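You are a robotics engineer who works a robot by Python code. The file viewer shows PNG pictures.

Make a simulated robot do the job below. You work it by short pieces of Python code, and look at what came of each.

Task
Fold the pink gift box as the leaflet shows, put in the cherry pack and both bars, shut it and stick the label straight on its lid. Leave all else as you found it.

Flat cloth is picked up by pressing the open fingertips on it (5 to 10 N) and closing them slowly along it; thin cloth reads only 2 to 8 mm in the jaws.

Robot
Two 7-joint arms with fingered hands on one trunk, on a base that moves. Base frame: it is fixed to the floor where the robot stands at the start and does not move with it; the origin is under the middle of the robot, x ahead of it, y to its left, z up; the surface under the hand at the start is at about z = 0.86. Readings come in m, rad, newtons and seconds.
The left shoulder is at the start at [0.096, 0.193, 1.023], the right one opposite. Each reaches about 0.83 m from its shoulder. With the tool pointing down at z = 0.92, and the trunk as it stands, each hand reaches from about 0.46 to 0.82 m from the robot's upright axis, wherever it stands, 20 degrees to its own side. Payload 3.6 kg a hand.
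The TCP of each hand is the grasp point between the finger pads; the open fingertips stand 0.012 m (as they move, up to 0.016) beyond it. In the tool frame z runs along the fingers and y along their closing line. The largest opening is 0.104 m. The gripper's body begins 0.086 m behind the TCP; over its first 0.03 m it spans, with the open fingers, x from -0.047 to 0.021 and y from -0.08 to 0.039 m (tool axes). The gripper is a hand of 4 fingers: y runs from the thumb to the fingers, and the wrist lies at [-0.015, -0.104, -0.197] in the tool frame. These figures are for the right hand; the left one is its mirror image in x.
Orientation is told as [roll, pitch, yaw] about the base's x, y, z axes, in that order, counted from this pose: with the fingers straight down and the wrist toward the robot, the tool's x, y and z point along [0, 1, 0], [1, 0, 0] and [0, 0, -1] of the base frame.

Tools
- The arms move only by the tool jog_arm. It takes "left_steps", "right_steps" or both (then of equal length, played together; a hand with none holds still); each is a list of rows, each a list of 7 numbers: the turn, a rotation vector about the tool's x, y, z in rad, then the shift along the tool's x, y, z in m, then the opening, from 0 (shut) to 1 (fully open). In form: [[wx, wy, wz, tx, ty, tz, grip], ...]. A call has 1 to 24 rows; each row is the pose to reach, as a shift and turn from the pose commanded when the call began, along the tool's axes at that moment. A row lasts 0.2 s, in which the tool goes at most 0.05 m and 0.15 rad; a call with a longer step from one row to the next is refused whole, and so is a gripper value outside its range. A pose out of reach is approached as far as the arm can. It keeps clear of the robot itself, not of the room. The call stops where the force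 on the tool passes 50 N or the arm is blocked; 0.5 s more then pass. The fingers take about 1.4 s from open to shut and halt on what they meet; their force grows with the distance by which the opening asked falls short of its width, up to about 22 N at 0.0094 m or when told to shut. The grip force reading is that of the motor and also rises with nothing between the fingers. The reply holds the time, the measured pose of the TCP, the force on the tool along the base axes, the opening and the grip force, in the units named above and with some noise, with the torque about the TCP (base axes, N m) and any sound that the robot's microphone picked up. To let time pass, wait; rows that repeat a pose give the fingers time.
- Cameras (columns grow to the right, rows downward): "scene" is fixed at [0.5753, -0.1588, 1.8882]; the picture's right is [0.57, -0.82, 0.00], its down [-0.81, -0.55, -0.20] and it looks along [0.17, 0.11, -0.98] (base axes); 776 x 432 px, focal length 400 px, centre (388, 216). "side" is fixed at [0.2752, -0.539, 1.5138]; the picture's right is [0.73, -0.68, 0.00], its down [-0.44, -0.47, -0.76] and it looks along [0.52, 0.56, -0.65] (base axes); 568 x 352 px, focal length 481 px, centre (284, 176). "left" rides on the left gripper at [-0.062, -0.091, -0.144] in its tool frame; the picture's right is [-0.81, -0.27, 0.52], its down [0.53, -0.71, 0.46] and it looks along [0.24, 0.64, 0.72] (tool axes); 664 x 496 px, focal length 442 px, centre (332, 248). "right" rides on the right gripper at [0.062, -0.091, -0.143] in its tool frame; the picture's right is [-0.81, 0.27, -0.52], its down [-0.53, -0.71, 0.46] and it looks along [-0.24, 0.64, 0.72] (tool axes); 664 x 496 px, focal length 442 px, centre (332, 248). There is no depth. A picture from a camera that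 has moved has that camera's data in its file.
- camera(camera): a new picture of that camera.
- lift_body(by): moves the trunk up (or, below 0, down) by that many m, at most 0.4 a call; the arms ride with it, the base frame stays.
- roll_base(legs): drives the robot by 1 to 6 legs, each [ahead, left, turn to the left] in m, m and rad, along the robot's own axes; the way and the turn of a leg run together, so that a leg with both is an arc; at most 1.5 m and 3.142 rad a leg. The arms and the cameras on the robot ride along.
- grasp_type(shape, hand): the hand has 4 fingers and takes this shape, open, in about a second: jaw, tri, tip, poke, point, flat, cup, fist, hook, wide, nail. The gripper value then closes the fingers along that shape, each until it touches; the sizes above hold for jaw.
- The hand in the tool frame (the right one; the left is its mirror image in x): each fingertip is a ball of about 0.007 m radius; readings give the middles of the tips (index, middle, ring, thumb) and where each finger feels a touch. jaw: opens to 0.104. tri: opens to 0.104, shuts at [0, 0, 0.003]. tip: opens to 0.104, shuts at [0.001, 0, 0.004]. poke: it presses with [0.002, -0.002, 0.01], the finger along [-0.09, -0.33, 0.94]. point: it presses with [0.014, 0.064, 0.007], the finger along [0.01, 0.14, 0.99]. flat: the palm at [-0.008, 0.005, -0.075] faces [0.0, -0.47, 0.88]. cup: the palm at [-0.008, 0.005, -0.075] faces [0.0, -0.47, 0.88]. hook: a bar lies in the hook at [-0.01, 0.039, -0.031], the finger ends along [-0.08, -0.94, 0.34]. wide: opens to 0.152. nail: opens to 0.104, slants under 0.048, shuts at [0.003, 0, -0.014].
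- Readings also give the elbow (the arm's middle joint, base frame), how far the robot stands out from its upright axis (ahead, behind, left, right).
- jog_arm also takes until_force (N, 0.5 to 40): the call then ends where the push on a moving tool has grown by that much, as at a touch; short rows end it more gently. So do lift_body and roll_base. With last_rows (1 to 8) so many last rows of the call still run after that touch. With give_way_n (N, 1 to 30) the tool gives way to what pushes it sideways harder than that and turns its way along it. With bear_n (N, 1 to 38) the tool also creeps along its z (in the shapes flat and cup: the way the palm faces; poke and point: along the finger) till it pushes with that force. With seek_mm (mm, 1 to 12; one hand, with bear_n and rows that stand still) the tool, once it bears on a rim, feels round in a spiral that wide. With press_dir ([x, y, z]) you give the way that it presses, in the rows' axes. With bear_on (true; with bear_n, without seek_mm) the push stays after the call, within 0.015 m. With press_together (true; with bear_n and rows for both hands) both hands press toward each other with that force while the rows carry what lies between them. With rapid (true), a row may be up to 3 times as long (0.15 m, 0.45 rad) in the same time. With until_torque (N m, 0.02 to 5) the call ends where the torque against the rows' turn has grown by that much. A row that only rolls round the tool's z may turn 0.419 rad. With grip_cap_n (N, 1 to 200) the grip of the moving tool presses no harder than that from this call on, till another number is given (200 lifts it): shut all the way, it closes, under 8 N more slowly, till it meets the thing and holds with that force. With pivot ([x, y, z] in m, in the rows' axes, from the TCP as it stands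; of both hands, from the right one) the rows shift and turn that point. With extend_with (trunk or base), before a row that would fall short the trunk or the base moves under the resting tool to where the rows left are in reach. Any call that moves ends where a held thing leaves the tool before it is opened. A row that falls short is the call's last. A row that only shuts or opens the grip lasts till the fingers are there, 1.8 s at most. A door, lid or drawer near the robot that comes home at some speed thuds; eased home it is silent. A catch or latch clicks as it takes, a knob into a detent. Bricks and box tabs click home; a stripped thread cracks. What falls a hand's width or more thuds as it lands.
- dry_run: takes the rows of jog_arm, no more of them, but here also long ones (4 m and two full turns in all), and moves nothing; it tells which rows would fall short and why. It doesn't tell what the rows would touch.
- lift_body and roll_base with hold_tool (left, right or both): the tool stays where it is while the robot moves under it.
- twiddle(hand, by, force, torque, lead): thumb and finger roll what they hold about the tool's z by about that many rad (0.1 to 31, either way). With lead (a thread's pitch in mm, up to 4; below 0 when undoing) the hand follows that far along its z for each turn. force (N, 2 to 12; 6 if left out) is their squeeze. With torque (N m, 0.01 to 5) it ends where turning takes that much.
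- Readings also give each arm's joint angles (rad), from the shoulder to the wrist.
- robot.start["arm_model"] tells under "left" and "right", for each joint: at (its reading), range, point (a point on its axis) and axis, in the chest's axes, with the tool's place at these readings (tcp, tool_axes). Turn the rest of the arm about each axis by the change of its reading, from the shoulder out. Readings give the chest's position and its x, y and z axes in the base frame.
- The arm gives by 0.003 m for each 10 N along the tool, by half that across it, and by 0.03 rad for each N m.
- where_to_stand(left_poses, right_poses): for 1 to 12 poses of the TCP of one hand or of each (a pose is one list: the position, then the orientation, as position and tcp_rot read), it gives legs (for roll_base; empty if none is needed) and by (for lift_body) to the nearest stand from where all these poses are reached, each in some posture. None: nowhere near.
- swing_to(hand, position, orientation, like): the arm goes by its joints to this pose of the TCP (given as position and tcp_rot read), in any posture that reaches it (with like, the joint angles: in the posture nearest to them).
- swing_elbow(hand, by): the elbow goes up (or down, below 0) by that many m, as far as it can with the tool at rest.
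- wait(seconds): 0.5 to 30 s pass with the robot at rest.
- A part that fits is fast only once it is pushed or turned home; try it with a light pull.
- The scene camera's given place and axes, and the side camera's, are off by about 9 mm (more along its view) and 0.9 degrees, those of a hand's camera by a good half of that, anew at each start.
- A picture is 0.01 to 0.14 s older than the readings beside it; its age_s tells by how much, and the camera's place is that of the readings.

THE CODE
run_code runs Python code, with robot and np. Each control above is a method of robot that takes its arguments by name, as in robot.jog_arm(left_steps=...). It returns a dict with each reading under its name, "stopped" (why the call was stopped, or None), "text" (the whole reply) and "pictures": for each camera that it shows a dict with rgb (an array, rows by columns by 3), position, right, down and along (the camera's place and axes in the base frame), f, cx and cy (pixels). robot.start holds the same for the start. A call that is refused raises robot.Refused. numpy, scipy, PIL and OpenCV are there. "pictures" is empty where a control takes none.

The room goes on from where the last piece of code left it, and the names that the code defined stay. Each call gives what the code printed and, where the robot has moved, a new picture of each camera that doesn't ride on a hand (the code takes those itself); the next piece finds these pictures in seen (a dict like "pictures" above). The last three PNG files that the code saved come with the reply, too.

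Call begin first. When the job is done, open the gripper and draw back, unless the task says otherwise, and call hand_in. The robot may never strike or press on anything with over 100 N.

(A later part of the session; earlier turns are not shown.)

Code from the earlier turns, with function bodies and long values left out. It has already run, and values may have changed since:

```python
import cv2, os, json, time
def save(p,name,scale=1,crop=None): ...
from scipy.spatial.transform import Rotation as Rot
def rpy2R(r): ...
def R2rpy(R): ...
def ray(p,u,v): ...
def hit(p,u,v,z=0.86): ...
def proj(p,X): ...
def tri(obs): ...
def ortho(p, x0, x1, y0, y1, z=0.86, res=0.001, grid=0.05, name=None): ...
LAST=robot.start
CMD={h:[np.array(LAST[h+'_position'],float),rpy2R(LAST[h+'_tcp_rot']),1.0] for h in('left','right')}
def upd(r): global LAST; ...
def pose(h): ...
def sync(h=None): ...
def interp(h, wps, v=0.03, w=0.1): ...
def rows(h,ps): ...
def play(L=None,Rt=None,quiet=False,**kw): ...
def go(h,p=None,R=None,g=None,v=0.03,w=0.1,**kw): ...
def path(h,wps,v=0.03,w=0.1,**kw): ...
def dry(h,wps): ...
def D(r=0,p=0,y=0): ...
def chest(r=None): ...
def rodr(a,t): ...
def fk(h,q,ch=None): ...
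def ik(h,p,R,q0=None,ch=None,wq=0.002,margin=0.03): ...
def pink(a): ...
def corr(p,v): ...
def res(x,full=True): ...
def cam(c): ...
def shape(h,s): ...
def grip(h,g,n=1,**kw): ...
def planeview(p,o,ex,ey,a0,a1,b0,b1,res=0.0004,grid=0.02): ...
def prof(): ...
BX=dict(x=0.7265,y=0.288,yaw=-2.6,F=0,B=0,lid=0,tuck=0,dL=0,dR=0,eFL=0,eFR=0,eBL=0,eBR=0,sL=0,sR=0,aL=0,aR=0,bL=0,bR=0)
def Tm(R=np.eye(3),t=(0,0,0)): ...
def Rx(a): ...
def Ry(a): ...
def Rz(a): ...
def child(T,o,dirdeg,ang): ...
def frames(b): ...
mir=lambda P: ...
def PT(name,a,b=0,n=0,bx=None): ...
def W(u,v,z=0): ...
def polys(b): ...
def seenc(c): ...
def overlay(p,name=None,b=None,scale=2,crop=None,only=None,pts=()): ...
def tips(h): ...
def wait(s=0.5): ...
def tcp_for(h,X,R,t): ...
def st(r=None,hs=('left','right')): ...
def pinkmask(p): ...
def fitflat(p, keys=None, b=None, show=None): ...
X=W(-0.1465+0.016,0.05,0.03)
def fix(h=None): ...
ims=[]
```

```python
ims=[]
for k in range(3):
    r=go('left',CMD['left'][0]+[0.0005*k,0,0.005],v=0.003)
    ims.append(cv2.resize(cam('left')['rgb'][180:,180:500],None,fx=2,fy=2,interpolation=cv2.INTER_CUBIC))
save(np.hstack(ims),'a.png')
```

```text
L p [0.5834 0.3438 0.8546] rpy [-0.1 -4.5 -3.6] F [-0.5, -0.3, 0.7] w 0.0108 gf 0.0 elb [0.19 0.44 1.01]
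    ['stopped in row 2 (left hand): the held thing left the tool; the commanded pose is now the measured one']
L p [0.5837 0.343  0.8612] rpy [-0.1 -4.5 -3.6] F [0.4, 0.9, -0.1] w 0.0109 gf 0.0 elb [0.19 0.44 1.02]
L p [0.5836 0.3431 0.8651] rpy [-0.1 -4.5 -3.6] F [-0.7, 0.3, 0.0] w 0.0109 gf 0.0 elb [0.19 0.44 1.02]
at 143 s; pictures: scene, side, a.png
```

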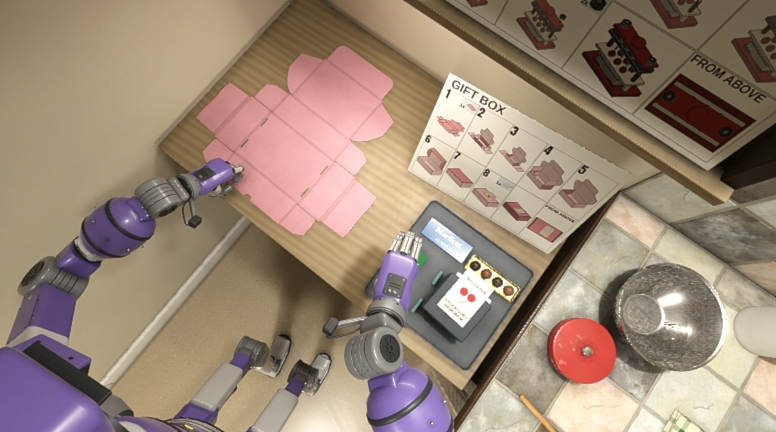

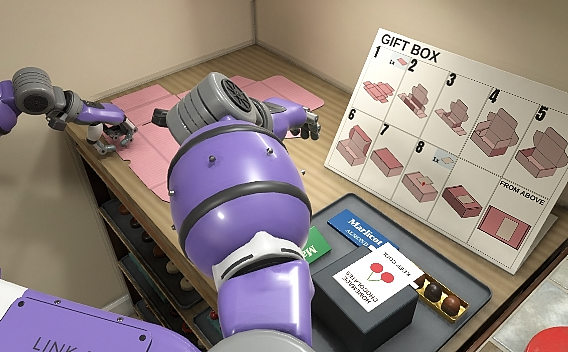

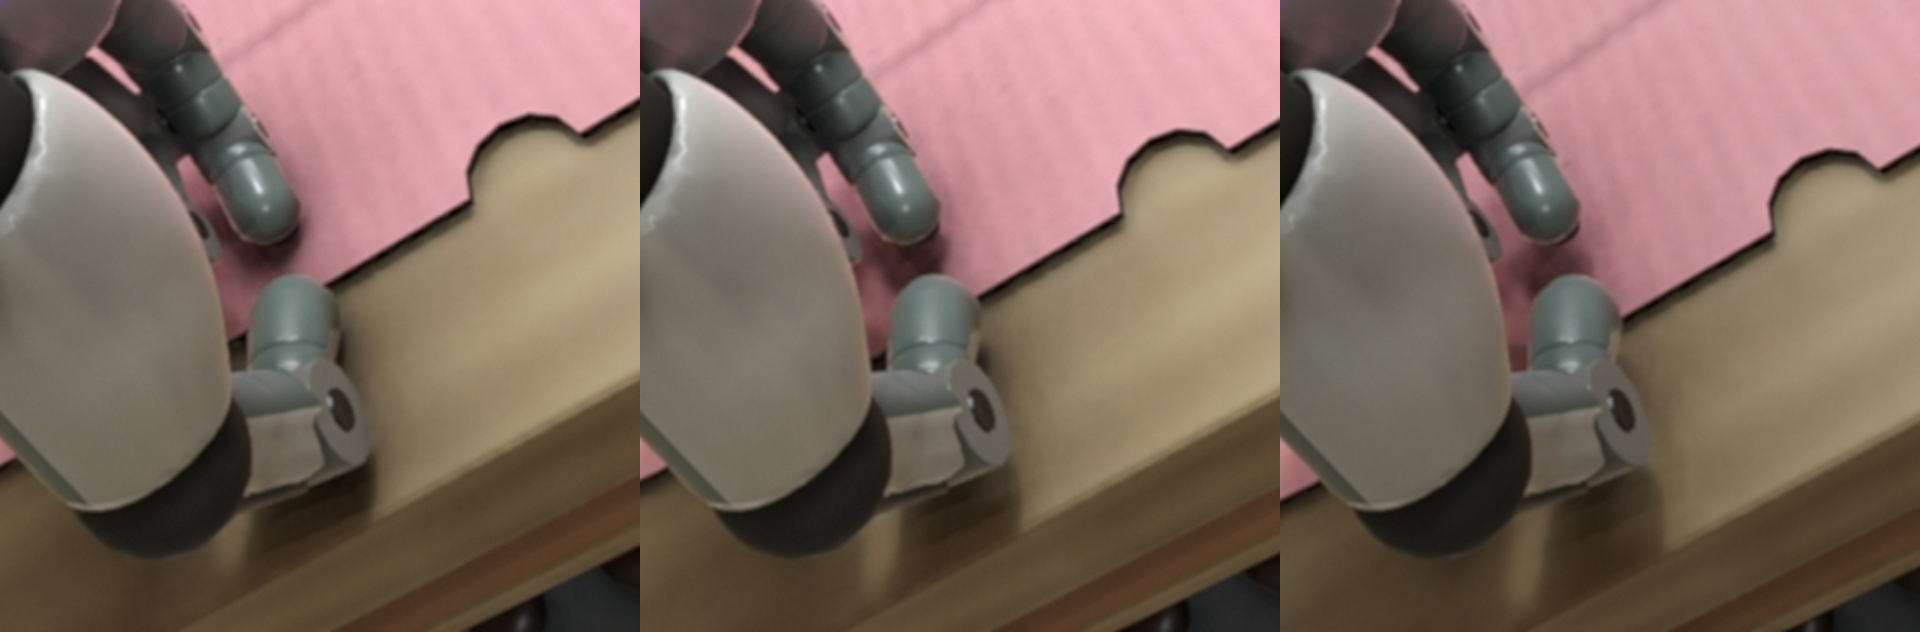

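```python
go('left',CMD['left'][0]+[0,0,0.08],quiet=True);fix()
shape('left','poke');shape('right','poke')
print(LAST['left_fingertips'],LAST['right_fingertips'])
BX.update(fitflat(cam('scene')));print(BX['x'],BX['y'],BX['yaw'])
PK={'left':np.array([-0.002,0.001,0.003]),'right':np.array([0.002,0.001,0.003])}
RL=D(0,-25,12);RR=D(0,-25,15)
XL=W(0.090,0.197,0.05);XR=W(0.088,-0.235,0.05);print(XL,XR)
dry('left',[(tcp_for('left',XL,RL,PK['left']),RL),(tcp_for('left',XL-[0,0,0.045],RL,PK['left']),RL),(tcp_for('left',XL-[0.1,0.08,0.045],RL,PK['left']),RL)])
dry('right',[(tcp_for('right',XR,RR,PK['right']),RR),(tcp_for('right',XR-[0,0,0.045],RR,PK['right']),RR),(tcp_for('right',XR-[0.1,0.08,0.045],RR,PK['right']),RR)])
q,e1,e2=ik('left',XL,RL);print(fk('left',q)[2][[3,4,5,6]])
```

```text
[[-0.0021, -0.0002, 0.0027], [0.0094, -0.0041, -0.0469], [0.025, -0.0066, -0.0549], [-0.0064, -0.0027, -0.0408]] [[0.0015, 0.0037, 0.0044], [-0.0083, -0.0035, -0.0414], [-0.0249, -0.0063, -0.0506], [0.0115, 0.0008, -0.0384]]
0.7189 0.2841 -4.03
[0.8225 0.4743 0.9117] [0.7902 0.0435 0.9117]
left hand would fall short: row 2 (row 2: the arm is stretched; short by 0.042 m and 0.0 rad; another posture of the arm reaches the last pose; with extend_with the robot looks for a place from which the rows are in reach)
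left fingertips at the last pose, as now bent (base frame): [[0.721, 0.396, 0.866], [0.695, 0.402, 0.909], [0.686, 0.416, 0.915], [0.701, 0.388, 0.904]]
right hand would fall short: row 1, 2, 3 (row 1: joint 5 at its end (1 is at the shoulder); short by 0.046 m and 0.035 rad; another posture of the arm reaches the last pose; with extend_with the robot looks for a place from which the rows are in reach)
right fingertips at the last pose, as now bent (base frame): [[0.693, -0.035, 0.867], [0.671, -0.052, 0.904], [0.669, -0.069, 0.912], [0.671, -0.031, 0.903]]
[[0.3813 0.3483 1.1073]
 [0.46   0.3916 1.0718]
 [0.6447 0.4516 1.0464]
 [0.6923 0.4617 1.0206]]
at 148 s; pictures: scene, side
```

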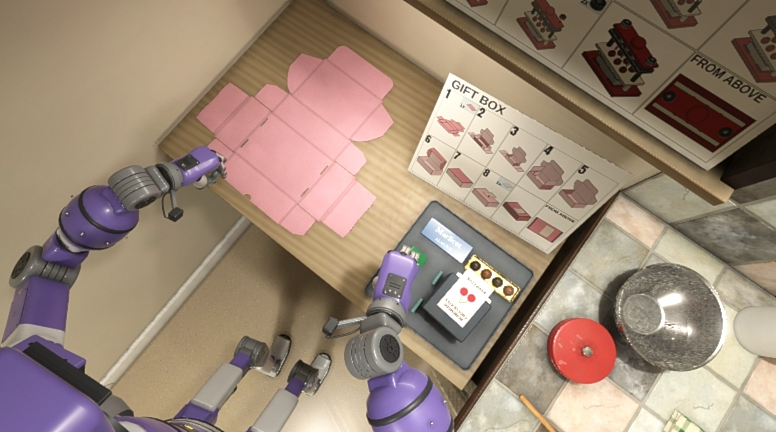

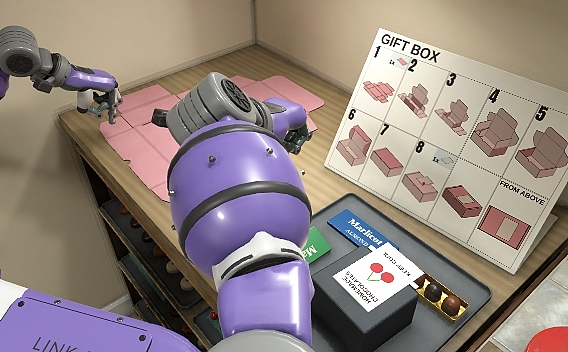

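```python
go('right',[0.60,-0.18,1.20],D(0,-25,15));go('left',[0.62,0.36,1.08],D(0,-25,5))
r=upd(robot.lift_body(by=-0.06));sync()
p,R=np.array([0.64,-0.15,1.14]),D(0,-25,15)
q,e1,e2=ik('right',p,R,q0=[1.3,0.6,-0.7,1.7,0.8,-1.2,0.7]);print(q,e1,e2,fk('right',q)[2][[3,5]],LAST['right_joint angles'])
r=upd(robot.swing_to(hand='right',position=list(p),orientation=list(R2rpy(R)),like=list(q)));fix();st();print(LAST['right_joint angles'])
RL=D(0,-30,10);RR=D(0,-30,15)
dry('left',[(tcp_for('left',XL,RL,PK['left']),RL),(tcp_for('left',XL-[0,0,0.045],RL,PK['left']),RL),(tcp_for('left',XL-[0.1,0.08,0.045],RL,PK['left']),RL)])
dry('right',[(tcp_for('right',XR,RR,PK['right']),RR),(tcp_for('right',XR-[0,0,0.045],RR,PK['right']),RR),(tcp_for('right',XR-[0.1,0.08,0.045],RR,PK['right']),RR)])
```

```text
R p [ 0.5962 -0.1788  1.1984] rpy [  0.2 -25.2  14.8] F [-0.7, -0.5, -0.1] w 0.0001 gf 0.0 elb [ 0.28 -0.46  1.23]
L p [0.6197 0.3617 1.0816] rpy [  0.2 -25.    5.2] F [0.2, -1.0, 0.3] w 0.0 gf 0.1 elb [0.22 0.46 1.06]
[ 1.4158  1.1856 -0.2904  2.3232  1.0083 -1.4726  0.763 ] 2.1648966333872604e-05 2.3866155037662746e-05 [[ 0.3799 -0.4207  1.0981]
 [ 0.4719 -0.2105  1.2746]] [1.361, 1.663, -0.353, 2.436, -1.95, 1.089, -2.229]
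L p [0.62   0.3616 1.0206] rpy [  0.1 -25.    5.2] F [0.2, -0.3, 0.4] w 0.0 gf 0.1 elb [0.23 0.46 0.98]
R p [ 0.6388 -0.1511  1.1403] rpy [  0.  -25.1  15. ] F [0.5, -0.8, -0.3] w 0.0001 gf 0.1 elb [ 0.37 -0.43  1.12]
    ['left_mean force: [-0.16, -0.03, -0.21]', 'right_mean force: [-0.12, -0.16, 0.3]']
[1.487, 1.258, -0.393, 2.327, 1.035, -1.407, 0.805]
every row is in reach
left fingertips at the last pose, as now bent (base frame): [[0.722, 0.394, 0.865], [0.692, 0.4, 0.906], [0.682, 0.415, 0.912], [0.698, 0.386, 0.902]]
every row is in reach
right fingertips at the last pose, as now bent (base frame): [[0.691, -0.035, 0.866], [0.665, -0.054, 0.907], [0.663, -0.071, 0.913], [0.665, -0.038, 0.902]]
at 157 s; pictures: scene, side
```

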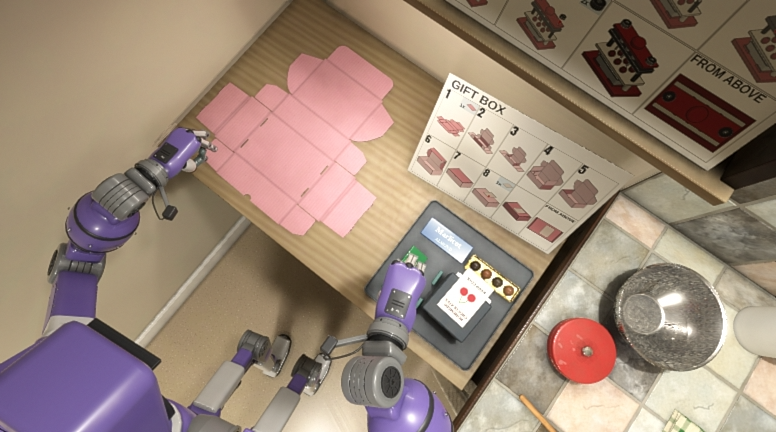

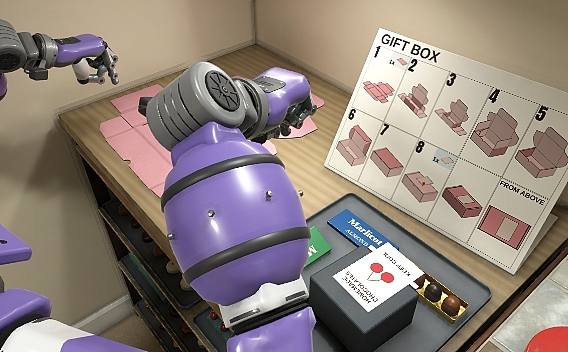

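```python
def both(wl,wr,v=0.03,w=0.1,**kw):
    # same count of waypoints for both; each segment is cut into equal numbers of rows
    outL=[];outR=[];cl=list(CMD['left']);cr=list(CMD['right'])
    for a,b in zip(wl,wr):
        segs=[]
        for c,wp in((cl,a),(cr,b)):
            p1=c[0] if wp[0] is None else np.array(wp[0],float);R1=c[1] if wp[1] is None else wp[1];g1=c[2] if len(wp)<3 or wp[2] is None else wp[2]
            segs.append((c[0],c[1],c[2],p1,Rot.from_matrix(c[1].T@R1).as_rotvec(),g1));c[:]=[p1,R1,g1]
        n=max(1,*[int(np.ceil(max(np.linalg.norm(s[3]-s[0])/v,np.linalg.norm(s[4])/w)-1e-6)) for s in segs])
        for s,o in zip(segs,(outL,outR)):
            for i in range(1,n+1): t=i/n;o.append((s[0]+(s[3]-s[0])*t,s[1]@Rot.from_rotvec(s[4]*t).as_matrix(),s[2]+(s[5]-s[2])*t))
    return play(outL,outR,**kw)
PL=tcp_for('left',XL,RL,PK['left']);PR=tcp_for('right',XR,RR,PK['right'])
both([(PL+[0,0,0.04],RL),(PL-[0,0,0.025],RL)],[(PR+[0,0,0.04],RR),(PR-[0,0,0.025],RR)])
wait();print(tips('left')[0],tips('right')[0],XL,XR)
go('left',PL-[0,0,0.055],v=0.003,until_force=2)
go('right',PR-[0,0,0.055],v=0.003,until_force=2)
print(tips('left')[0],tips('right')[0])
save(np.hstack([cam('left')['rgb'],cam('right')['rgb']]),'a.png',1.3)
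```

```text
L p [0.82   0.4762 0.8872] rpy [ -0.2 -30.2   9.9] F [0.3, -0.1, -0.9] w 0.0 gf 0.1 elb [0.35 0.38 1.  ]
R p [0.7899 0.0425 0.8865] rpy [  0.  -29.9  15.1] F [-0.1, -0.2, 0.4] w 0.0001 gf 0.1 elb [ 0.44 -0.25  0.96]
[0.8216 0.4741 0.8844] [0.7911 0.0452 0.8844] [0.8225 0.4743 0.9117] [0.7902 0.0435 0.9117]
L p [0.8204 0.475  0.8677] rpy [ -0.2 -30.2   9.9] F [0.1, -1.5, 0.7] w 0.0 gf 0.1 elb [0.35 0.38 1.  ]
    ['left_touch: [[-0.0016, -0.0022, 0.0078], -, -, -]', "stopped in row 9 (left hand): the force on the tool changed by as much as was asked; the commanded pose now lies on the row's line, as far along as the tool got"]
R p [0.7887 0.0413 0.8689] rpy [  0.1 -29.9  15.1] F [0.5, -0.6, 1.6] w 0.0001 gf 0.1 elb [ 0.44 -0.25  0.96]
    ['left_touch: [[-0.0014, -0.0046, 0.0076], -, -, -]', 'right_touch: [[0.0024, -0.0027, 0.0082], -, -, -]', "stopped in row 9 (right hand): the force on the tool changed by as much as was asked; the commanded pose now lies on the row's line, as far along as the tool got"]
[0.8216 0.4733 0.8653] [0.789  0.044  0.8662]
at 165 s; pictures: scene, side, a.png
```

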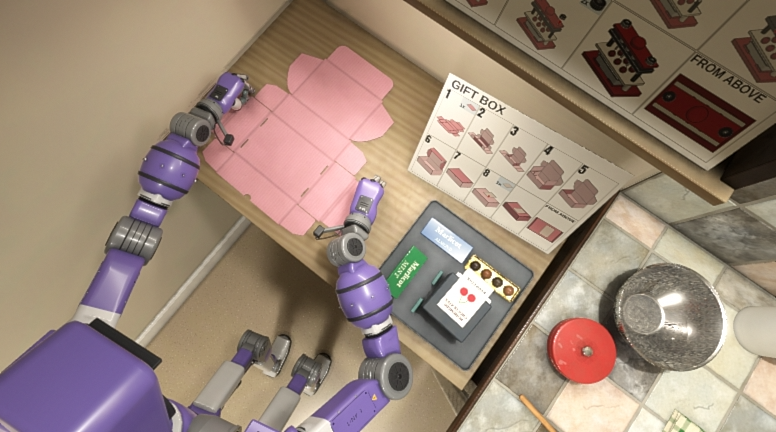

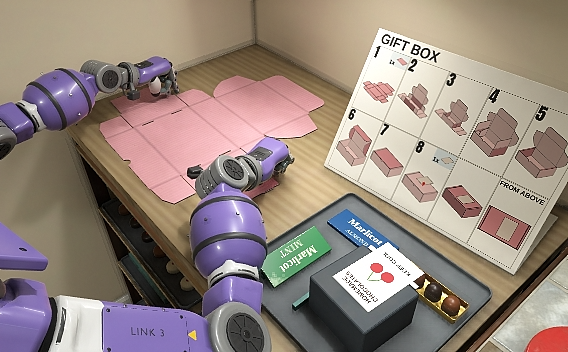

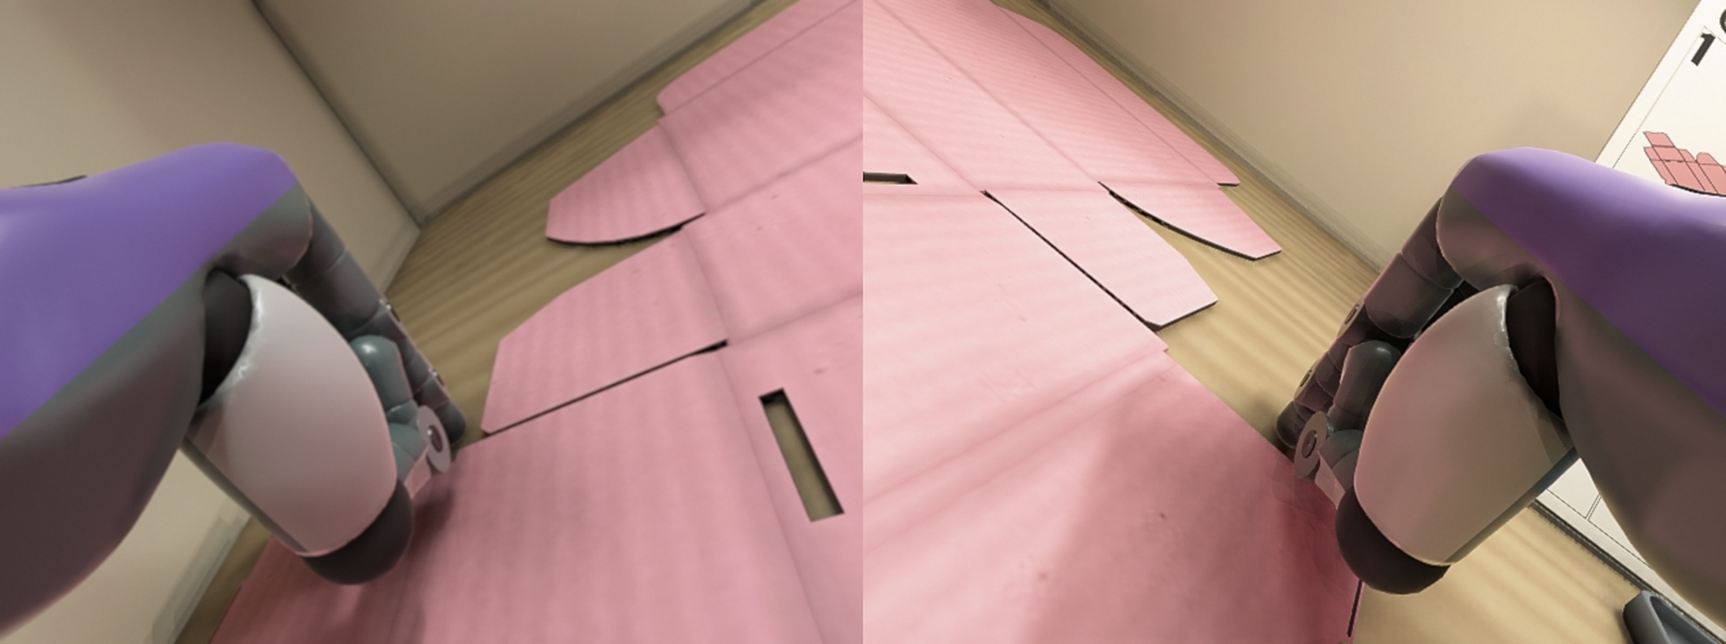

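```python
pl,pr=CMD['left'][0].copy(),CMD['right'][0].copy()
d=np.array([-0.06,-0.045,0])
both([(pl+d+[-0.002,0,0],None)],[(pr+d+[0.002,0,0],None)],v=0.005,bear_n=2)
print(tips('left')[0],tips('right')[0]);print(fitflat(cam('scene')))
```

```text
L p [0.7572 0.4313 0.8673] rpy [ -0.1 -30.3  10.1] F [1.2, 0.9, 4.1] w 0.0 gf 0.0 elb [0.28 0.39 0.93]
R p [ 0.7313 -0.0025  0.8683] rpy [  0.2 -30.   15. ] F [0.8, 0.0, 4.1] w 0.0001 gf 0.1 elb [ 0.4  -0.31  0.95]
    ['left_touch: [[-0.0032, -0.0056, 0.0059], -, -, -]', 'right_touch: [[0.0031, -0.003, 0.0065], -, -, -]']
[0.7572 0.4276 0.8646] [ 0.7311 -0.0006  0.8655]
{'x': np.float64(0.7546), 'y': np.float64(0.2223), 'yaw': np.float64(13.91)}
at 169 s; pictures: scene, side
```

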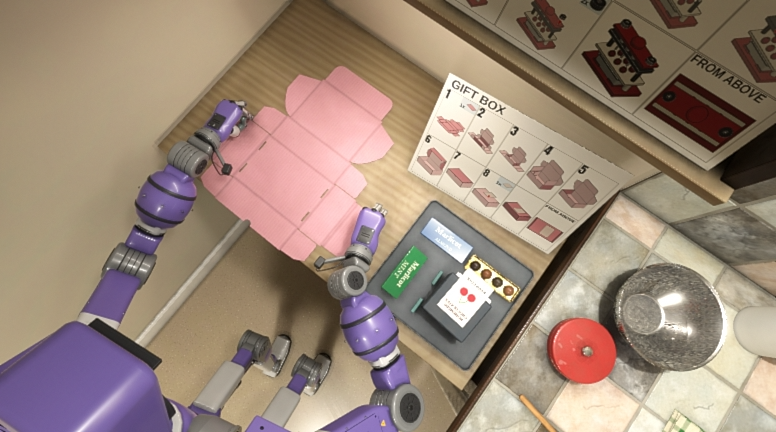

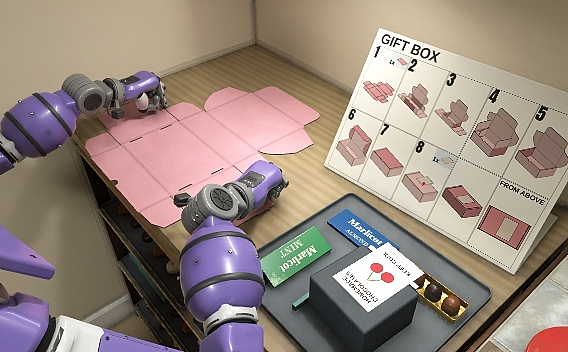

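```python
BX.update(x=0.665,y=0.245);BX.update(fitflat(cam('scene')));print(BX['x'],BX['y'],BX['yaw'])
pl,pr=CMD['left'][0].copy(),CMD['right'][0].copy()
d=np.array([0.585-BX['x'],0.21-BX['y'],0]);dy=np.radians(-2.6-BX['yaw'])
print(d,dy)
both([(pl+d+[-0.19*dy,0,0],None)],[(pr+d+[0.235*dy,0,0],None)],v=0.005,bear_n=2)
both([(CMD['left'][0]+[0.01,0.005,0.08],None)],[(CMD['right'][0]+[0.01,0,0.08],None)]);fix()
BX.update(x=0.585,y=0.21,yaw=-2.6);s=cam('scene');BX.update(fitflat(s));print(BX['x'],BX['y'],BX['yaw'])
overlay(s,'a.png',scale=4,crop=(150,40,450,330));
```

```text
0.6647 0.2439 -2.95
[-0.0797 -0.0339  0.    ] 0.006108652381980155
L p [0.6764 0.3968 0.8677] rpy [  0.  -30.3  10.1] F [0.9, 0.7, 4.1] w 0.0 gf 0.0 elb [0.21 0.39 0.9 ]
R p [ 0.652  -0.0363  0.8672] rpy [  0.2 -30.   15.1] F [1.1, 0.0, 5.0] w 0.0001 gf 0.0 elb [ 0.35 -0.36  0.95]
    ['left_touch: [[-0.0018, -0.0009, 0.0063], -, -, -]', 'right_touch: [[0.004, 0.002, 0.0088], -, -, -]']
L p [0.6889 0.4044 0.9445] rpy [  0.1 -29.9   9.9] F [0.3, 0.3, 0.1] w 0.0 gf 0.0 elb [0.24 0.41 0.93]
R p [ 0.6632 -0.0371  0.9453] rpy [ -0.1 -29.7  15.2] F [0.2, 0.4, -0.5] w 0.0001 gf 0.0 elb [ 0.38 -0.36  0.97]
0.5854 0.2109 -3.01
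at 174 s; pictures: scene, side, a.png
```

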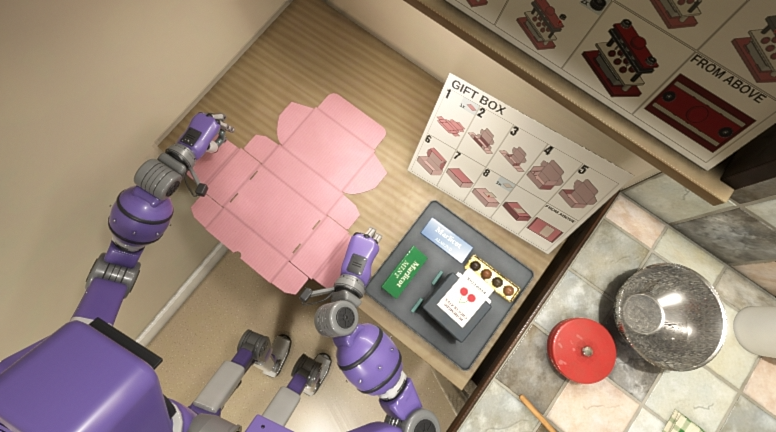

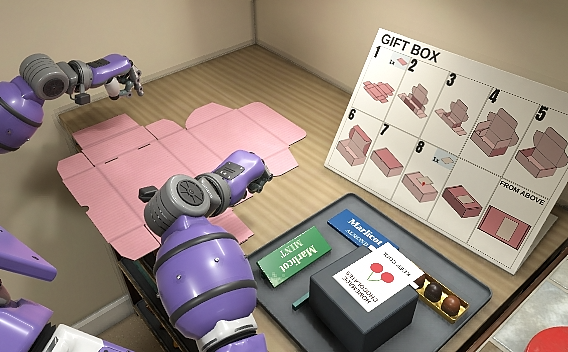

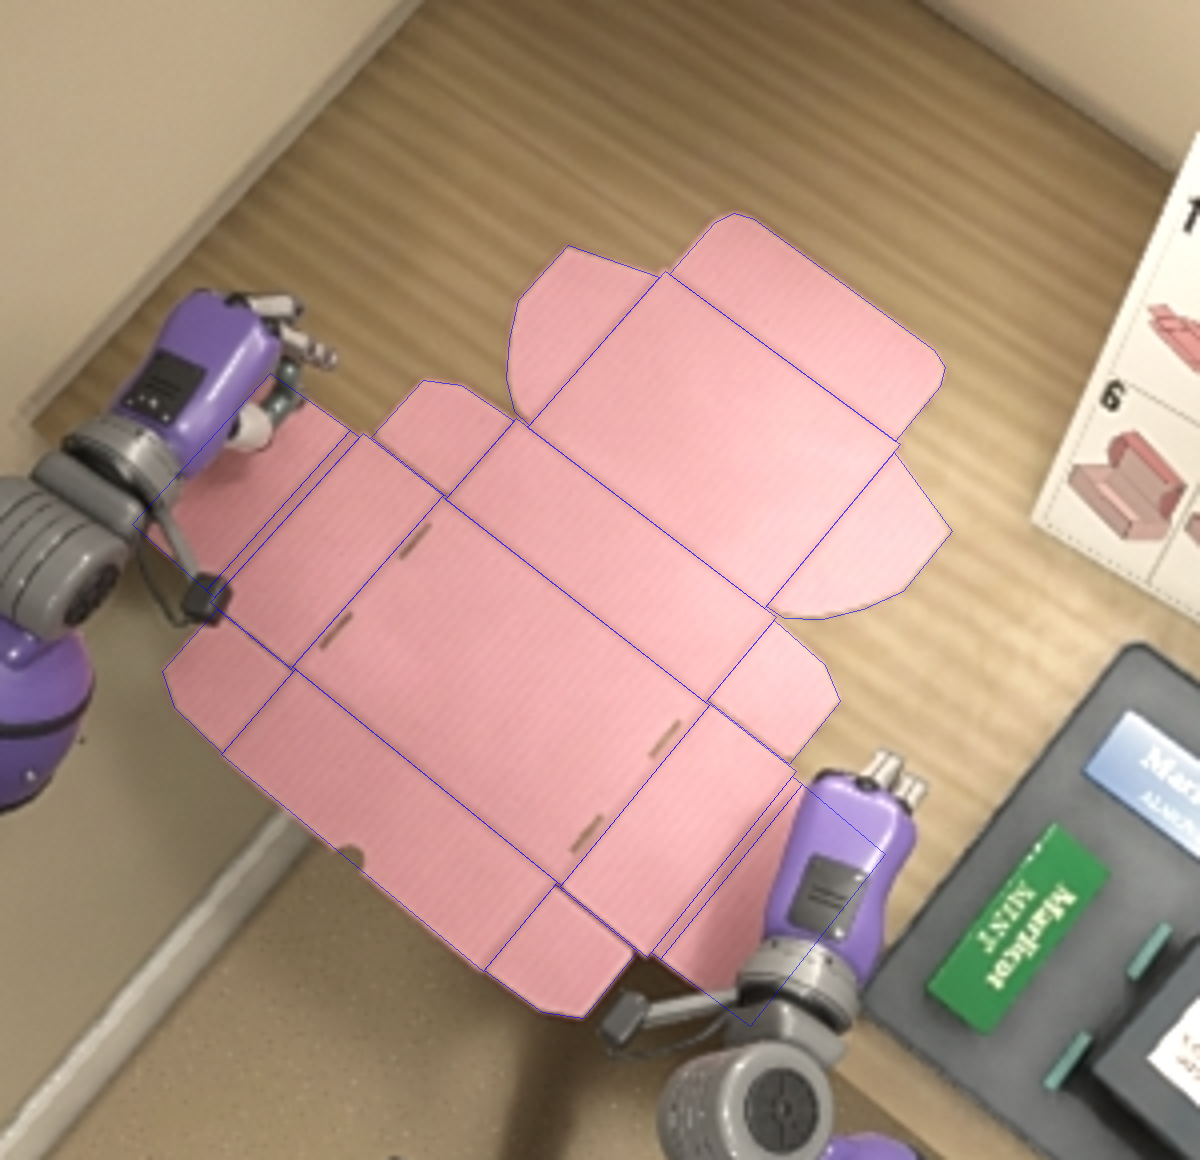

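```python
both([([0.66,0.36,1.02],D(0,-20,0))],[([0.64,-0.03,1.02],D(0,-30,15))])
r=upd(robot.roll_base(legs=[[-0.10,0.005,-0.15]]));fix();st();print(r['robot x, y, heading'],chest()[0])
shape('right','point');print(LAST['right_fingertips'])
PN={'right':np.array([0.0146,0.0637,0.0]),'left':np.array([-0.0146,0.0637,0.0])}
RL=D(0,-15,-60);HL=W(0.015,0.04,0.006)
dry('left',[(tcp_for('left',HL+[0,0,0.05],RL,PK['left']),RL),(tcp_for('left',HL,RL,PK['left']),RL)])
q,e1,e2=ik('left',HL,RL);print(q,fk('left',q)[2][[3,4,5,6]])
def arcF(a,r=0.055,v=-0.04,off=0.008): return PT('F',r,-v,-off,dict(BX,F=a))
wps=[]
R=D(0,-62,15);wps.append((tcp_for('right',arcF(0)+[-0.05,0,0.06],R,PN['right']),R));wps.append((tcp_for('right',arcF(0)+[-0.05,0,-0.012],R,PN['right']),R));wps.append((tcp_for('right',arcF(0)+[0,0,-0.012],R,PN['right']),R))
for a in (30,60,90,120):
    R=D(0,-62+max(0,a-30)*0.2,15);wps.append((tcp_for('right',arcF(a),R,PN['right']),R))
dry('right',wps)
for p,R in wps[1::2]:
    q,e1,e2=ik('right',p,R);print(q,round(e1,4),fk('right',q)[2][[3,5]].ravel())
```

```text
L p [0.6562 0.3569 1.019 ] rpy [  0.  -19.9   0. ] F [-0.5, 0.5, 0.4] w 0.0 gf 0.0 elb [0.28 0.43 0.98]
R p [ 0.6399 -0.0297  1.0183] rpy [ -0.1 -29.9  15.2] F [0.4, -0.2, -0.3] w 0.0001 gf 0.0 elb [ 0.42 -0.34  1.  ]
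L p [0.6038 0.2629 1.019 ] rpy [  0.  -20.   -8.6] F [-0.5, 0.2, -0.4] w 0.0 gf 0.1 elb [0.24 0.39 0.98]
R p [ 0.5291 -0.1175  1.0201] rpy [  0.  -29.8   6.5] F [0.0, -0.2, 0.1] w 0.0001 gf 0.0 elb [ 0.26 -0.39  1.  ]
    ['left_mean force: [-0.21, 0.01, -0.02]', 'right_mean force: [-0.52, -0.13, -0.45]']
[0.0035, 0.0069, 0.047] [0.0568 0.0072 1.1625]
[[0.0139, 0.0642, -0.0009], [-0.0102, -0.0078, -0.0526], [-0.0256, -0.0116, -0.0577], [0.0188, 0.0322, -0.0258]]
every row is in reach
left fingertips at the last pose, as now bent (base frame): [[0.601, 0.251, 0.867], [0.603, 0.271, 0.914], [0.615, 0.283, 0.921], [0.592, 0.261, 0.909]]
[ 1.2249  0.4641 -0.125   1.2192  1.2675 -1.4749 -1.0437] [[0.2622 0.3473 0.9591]
 [0.3559 0.37   0.9654]
 [0.5394 0.3892 1.0312]
 [0.5611 0.3516 0.9974]]
every row is in reach
right fingertips at the last pose, as now bent (base frame): [[0.53, 0.174, 0.913], [0.452, 0.128, 0.9], [0.45, 0.112, 0.902], [0.49, 0.168, 0.909]]
[ 0.9653  0.1295 -1.8034  1.5916 -1.3152 -1.5578  1.7716] 0.0 [ 0.2154 -0.1897  0.8681  0.1672  0.0837  0.7859]
[ 1.0504  0.1677 -1.6906  1.6833 -1.226  -1.4548  1.6987] 0.0 [ 0.2421 -0.1997  0.8825  0.2205  0.0835  0.8264]
[ 1.0472  0.1959 -1.441   1.905  -0.9074 -1.3401  1.3695] 0.0 [ 0.2475 -0.2082  0.8863  0.2582  0.0797  0.9147]
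at 180 s; pictures: scene, side
```

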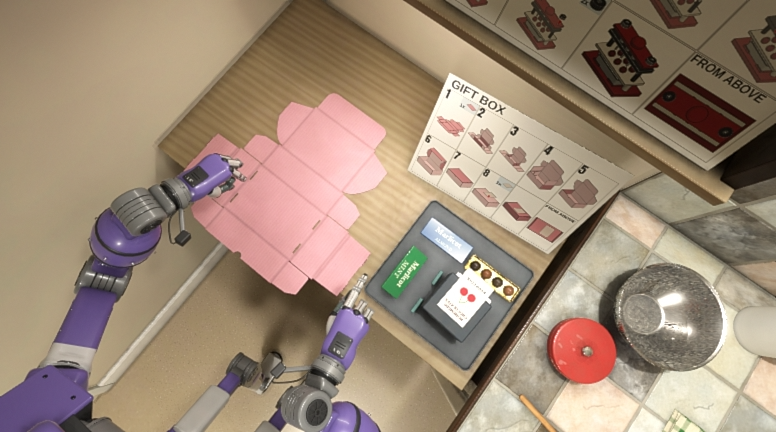

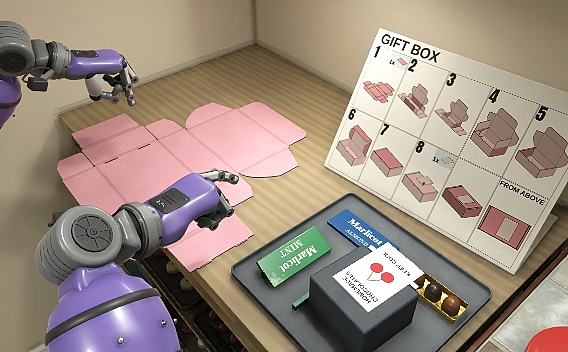

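```python
def tipwp(h,X,R,t,g=None): return (tcp_for(h,X,R,t),R,g)
def hold(h,X,R,t,N=10,up=0.05):
    path(h,[tipwp(h,np.array(X)+[0,0,up],R,t),tipwp(h,np.array(X)+[0,0,0.010],R,t)],quiet=True)
    go(h,tcp_for(h,np.array(X)-[0,0,0.012],R,t),v=0.003,until_force=2.5,quiet=True)
    return go(h,CMD[h][0]-[0,0,0.0003*N],v=0.002)
hold('left',HL,RL,PK['left'])
R=D(0,-62,15)
path('right',[tipwp('right',[0.42,0.12,1.0],D(0,-55,15),PN['right']),wps[0],wps[1]])
wait();st();print(tips('right'))
save(np.hstack([cam('left')['rgb'],cam('right')['rgb']]),'a.png',1.3)
```

```text
L p [0.6039 0.2532 0.873 ] rpy [  0.2 -14.8 -60. ] F [-0.3, -0.6, 0.7] w 0.0 gf 0.0 elb [0.26 0.37 0.98]
    ["stopped in row 5 (left hand): the force on the tool changed by as much as was asked; the commanded pose now lies on the row's line, as far along as the tool got"]
L p [0.6044 0.2532 0.8728] rpy [  0.3 -15.1 -59.9] F [-0.1, -0.5, 7.3] w 0.0 gf 0.0 elb [0.26 0.37 0.98]
    ['left_touch: [[-0.0051, 0.0045, 0.0114], -, -, -]']
!! off by [ 0.1307 -0.2378  0.2211]
R p [ 0.5096 -0.0819  1.0066] rpy [  0.3 -34.    7.6] F [-0.3, 0.2, 0.4] w 0.0956 gf 0.0 elb [ 0.26 -0.37  0.97]
    ['left_touch: [[-0.0041, 0.0035, 0.0114], -, -, -]', 'right hand out of reach, approached as far as the arm can: row 2 (row 2: joint 4 at its end (1 is at the shoulder); short by 0.016 m and 0.035 rad)']
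L p [0.6045 0.2532 0.8725] rpy [  0.2 -15.1 -59.9] F [-0.4, 0.2, 6.7] w 0.0 gf 0.0 elb [0.26 0.37 0.98]
R p [ 0.5097 -0.0819  1.0068] rpy [  0.3 -34.    7.6] F [-0.1, -0.3, 0.5] w 0.0956 gf 0.0 elb [ 0.26 -0.37  0.97]
    ['left_mean force: [0.52, -0.47, 6.22]', 'left_touch: [[-0.0056, 0.0041, 0.0109], -, -, -]', 'right_mean force: [0.06, 0.13, 0.03]']
[[ 0.5597 -0.0606  1.0417]
 [ 0.4738 -0.0972  1.05  ]
 [ 0.4699 -0.1123  1.0546]
 [ 0.5169 -0.0631  1.0456]]
at 186 s; pictures: scene, side, a.png
```

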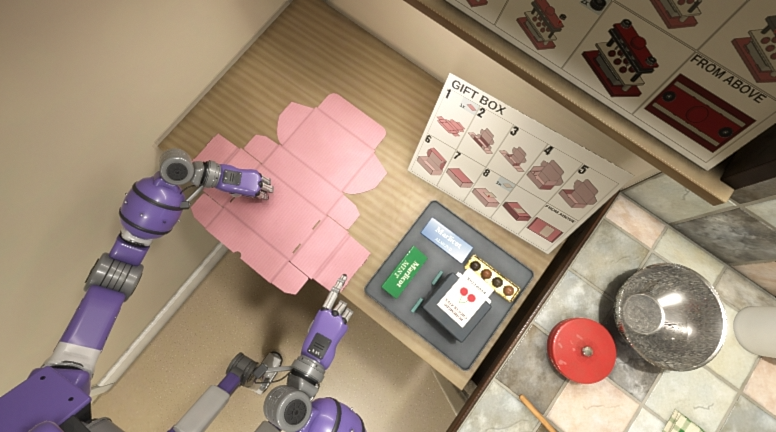

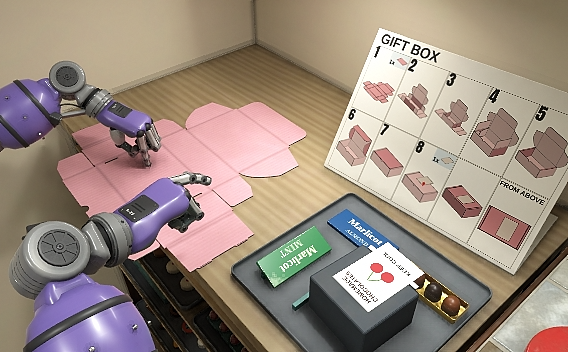

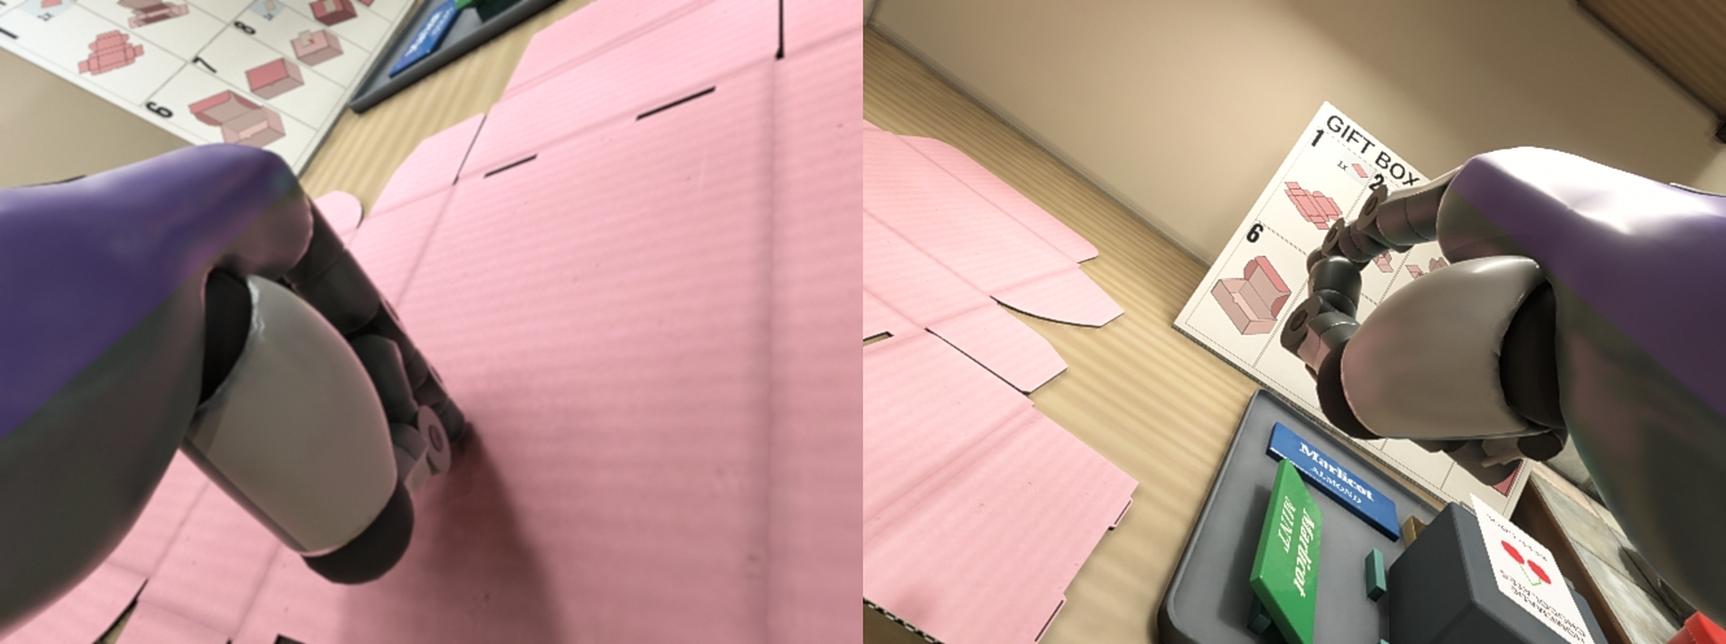

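```python
def okp(h,wps,say=True):
    ps=[];p,R,g=CMD[h]
    for wp in wps:
        p=p if wp[0] is None else np.array(wp[0],float);R=R if wp[1] is None else wp[1];ps.append((p,R,g))
    r=robot.dry_run(**{h+'_steps':rows(h,ps)});t=r['text'].split('\n')[0]
    ok=t.startswith('every row')
    if not ok and say: print('DRY',t[:330])
    return ok
def spath(h,wps,**kw):
    if not okp(h,wps): raise RuntimeError('not reachable')
    return path(h,wps,**kw)
fix('right')
spath('right',[tipwp('right',[0.53,0.08,0.98],D(0,-45,20),PN['right']),tipwp('right',[0.44,0.15,0.94],D(0,-55,15),PN['right']),wps[0],wps[1]])
wait();st();print(tips('right'))
save(np.hstack([cam('left')['rgb'],cam('right')['rgb']]),'a.png',1.3)
```

```text
R p [0.3761 0.1556 0.7875] rpy [  0.3 -62.1  14.6] F [-0.5, -0.8, 0.5] w 0.0956 gf 0.0 elb [ 0.15 -0.2   0.85]
    ['left_touch: [[-0.0066, -0.0059, 0.0086], -, -, -]']
L p [0.6041 0.2527 0.8721] rpy [  0.2 -15.1 -60. ] F [-1.9, 0.3, 6.2] w 0.0 gf 0.1 elb [0.26 0.37 0.97]
R p [0.376  0.1555 0.7877] rpy [  0.3 -61.9  14.7] F [-0.3, -0.5, -0.1] w 0.0956 gf 0.0 elb [ 0.15 -0.2   0.85]
    ['left_mean force: [-2.35, 1.27, 6.23]', 'left_touch: [[-0.0053, -0.0046, 0.0082], -, -, -]', 'right_mean force: [0.05, 0.3, -0.53]']
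[[0.4013 0.1771 0.843 ]
 [0.327  0.1319 0.8083]
 [0.3235 0.116  0.8097]
 [0.3622 0.1701 0.8265]]
at 191 s; pictures: scene, side, a.png
```

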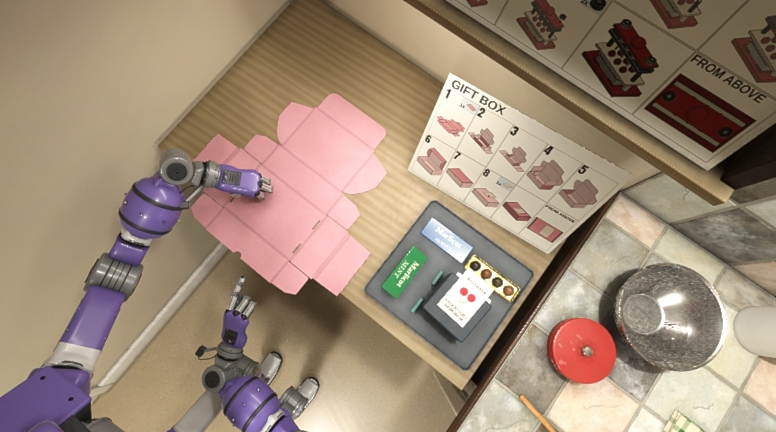

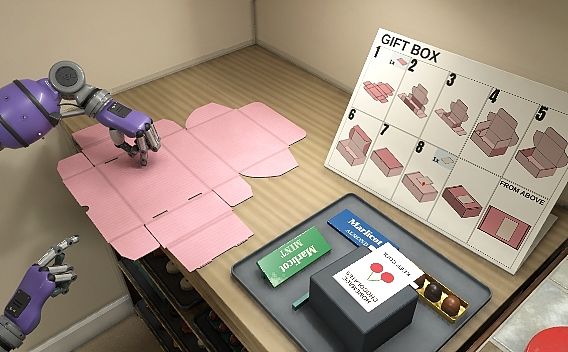

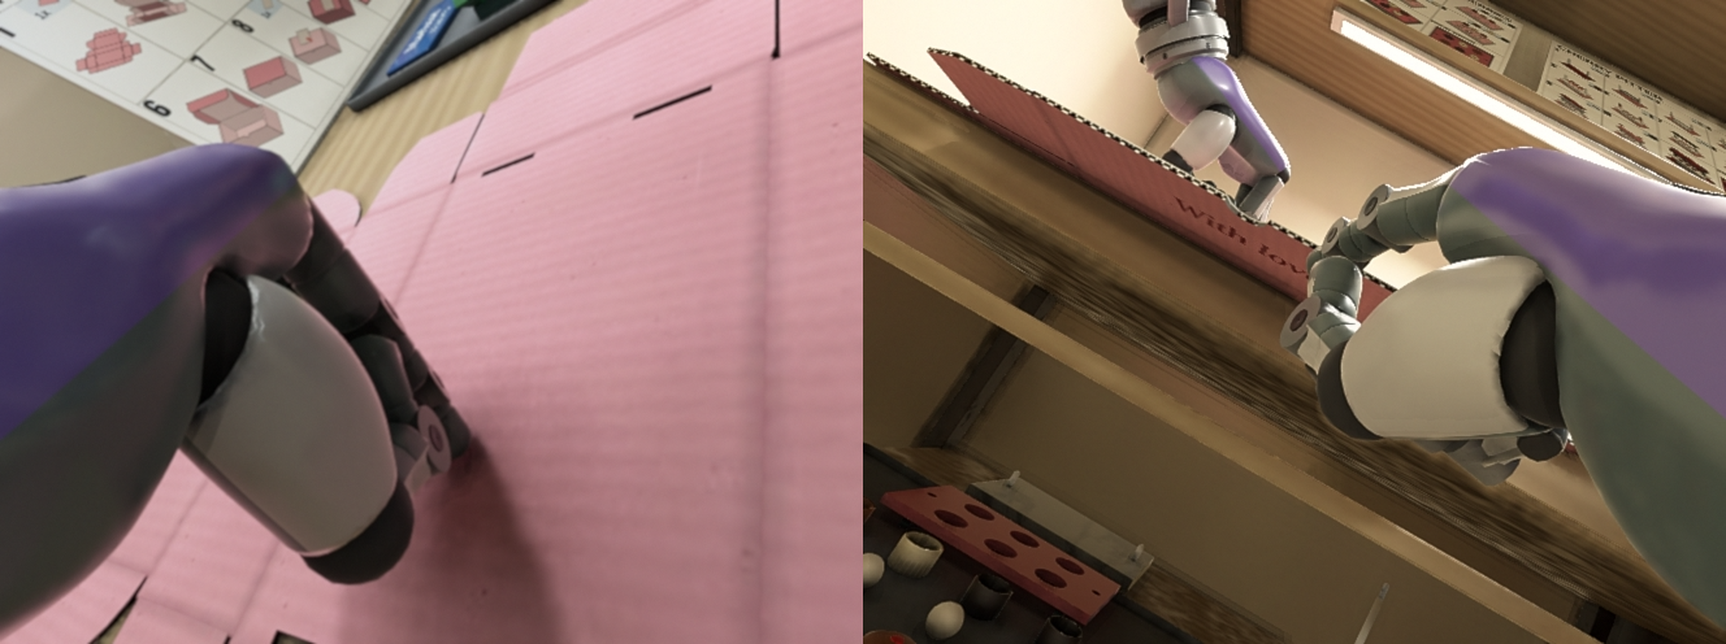

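```python
go('left',CMD['left'][0]-[0,0,0.0012],quiet=True)
spath('right',[wps[2]],quiet=True)
RF=lambda a:D(0,-62+max(0,a-30)*0.2,15)
def sweepF(a0,a1,**kw):
    n=int(np.ceil(abs(a1-a0)/6));return path('right',[tipwp('right',arcF(a),RF(a),PN['right']) for a in np.linspace(a0,a1,n+1)[1:]],**kw)
ims=[]
for a0,a1 in((-10,20),(20,55),(55,90)):
    sweepF(a0,a1,quiet=True);wait(1.0);st();ims.append(cam('side')['rgb'])
save(np.hstack(ims),'a.png')
s=cam('side');overlay(s,'b.png',dict(BX,F=90),scale=3,crop=(0,60,330,300));
```

```text
L p [0.6035 0.2541 0.8739] rpy [  0.3 -15.2 -60.1] F [0.3, 0.6, 9.4] w 0.0 gf 0.1 elb [0.26 0.37 0.97]
R p [0.4267 0.1562 0.8158] rpy [  0.3 -61.8  14.7] F [0.1, -0.3, -3.7] w 0.0956 gf 0.1 elb [ 0.18 -0.2   0.85]
    ['left_mean force: [-0.53, 0.82, 9.54]', 'left_touch: [[-0.0054, -0.0008, 0.0094], -, -, -]', 'right_mean force: [-0.25, -0.81, -2.97]', 'right_touch: [[0.012, 0.0678, -0.0098], -, -, -]']
L p [0.6064 0.2524 0.8761] rpy [  0.2 -15.5 -59.8] F [4.4, -0.9, 11.2] w 0.0 gf 0.1 elb [0.26 0.37 0.97]
R p [0.437  0.1543 0.8489] rpy [  0.  -56.9  15.3] F [-1.8, 2.0, -3.7] w 0.0961 gf 0.1 elb [ 0.18 -0.2   0.86]
    ['left_mean force: [5.36, -1.13, 11.85]', 'left_touch: [[-0.0071, -0.002, 0.009], -, -, -]', 'right_mean force: [-3.19, -0.01, -4.11]', 'right_touch: [[0.0106, 0.0691, 0.005], -, -, -]']
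L p [0.6043 0.2523 0.8726] rpy [  0.1 -15.2 -59.9] F [1.5, -0.9, 7.2] w 0.0 gf 0.1 elb [0.26 0.37 0.98]
R p [0.4623 0.1512 0.8701] rpy [ -0.1 -50.4  15.6] F [-2.7, 0.2, 1.4] w 0.0001 gf 0.1 elb [ 0.2  -0.2   0.86]
    ['left_mean force: [2.05, -1.28, 6.5]', 'left_touch: [[-0.0059, -0.0049, 0.008], -, -, -]', 'right_mean force: [-2.89, 0.46, -1.12]', 'right_touch: [[0.0106, 0.0717, 0.0037], -, -, -]']
at 200 s; pictures: scene, side, a.png, b.png
```

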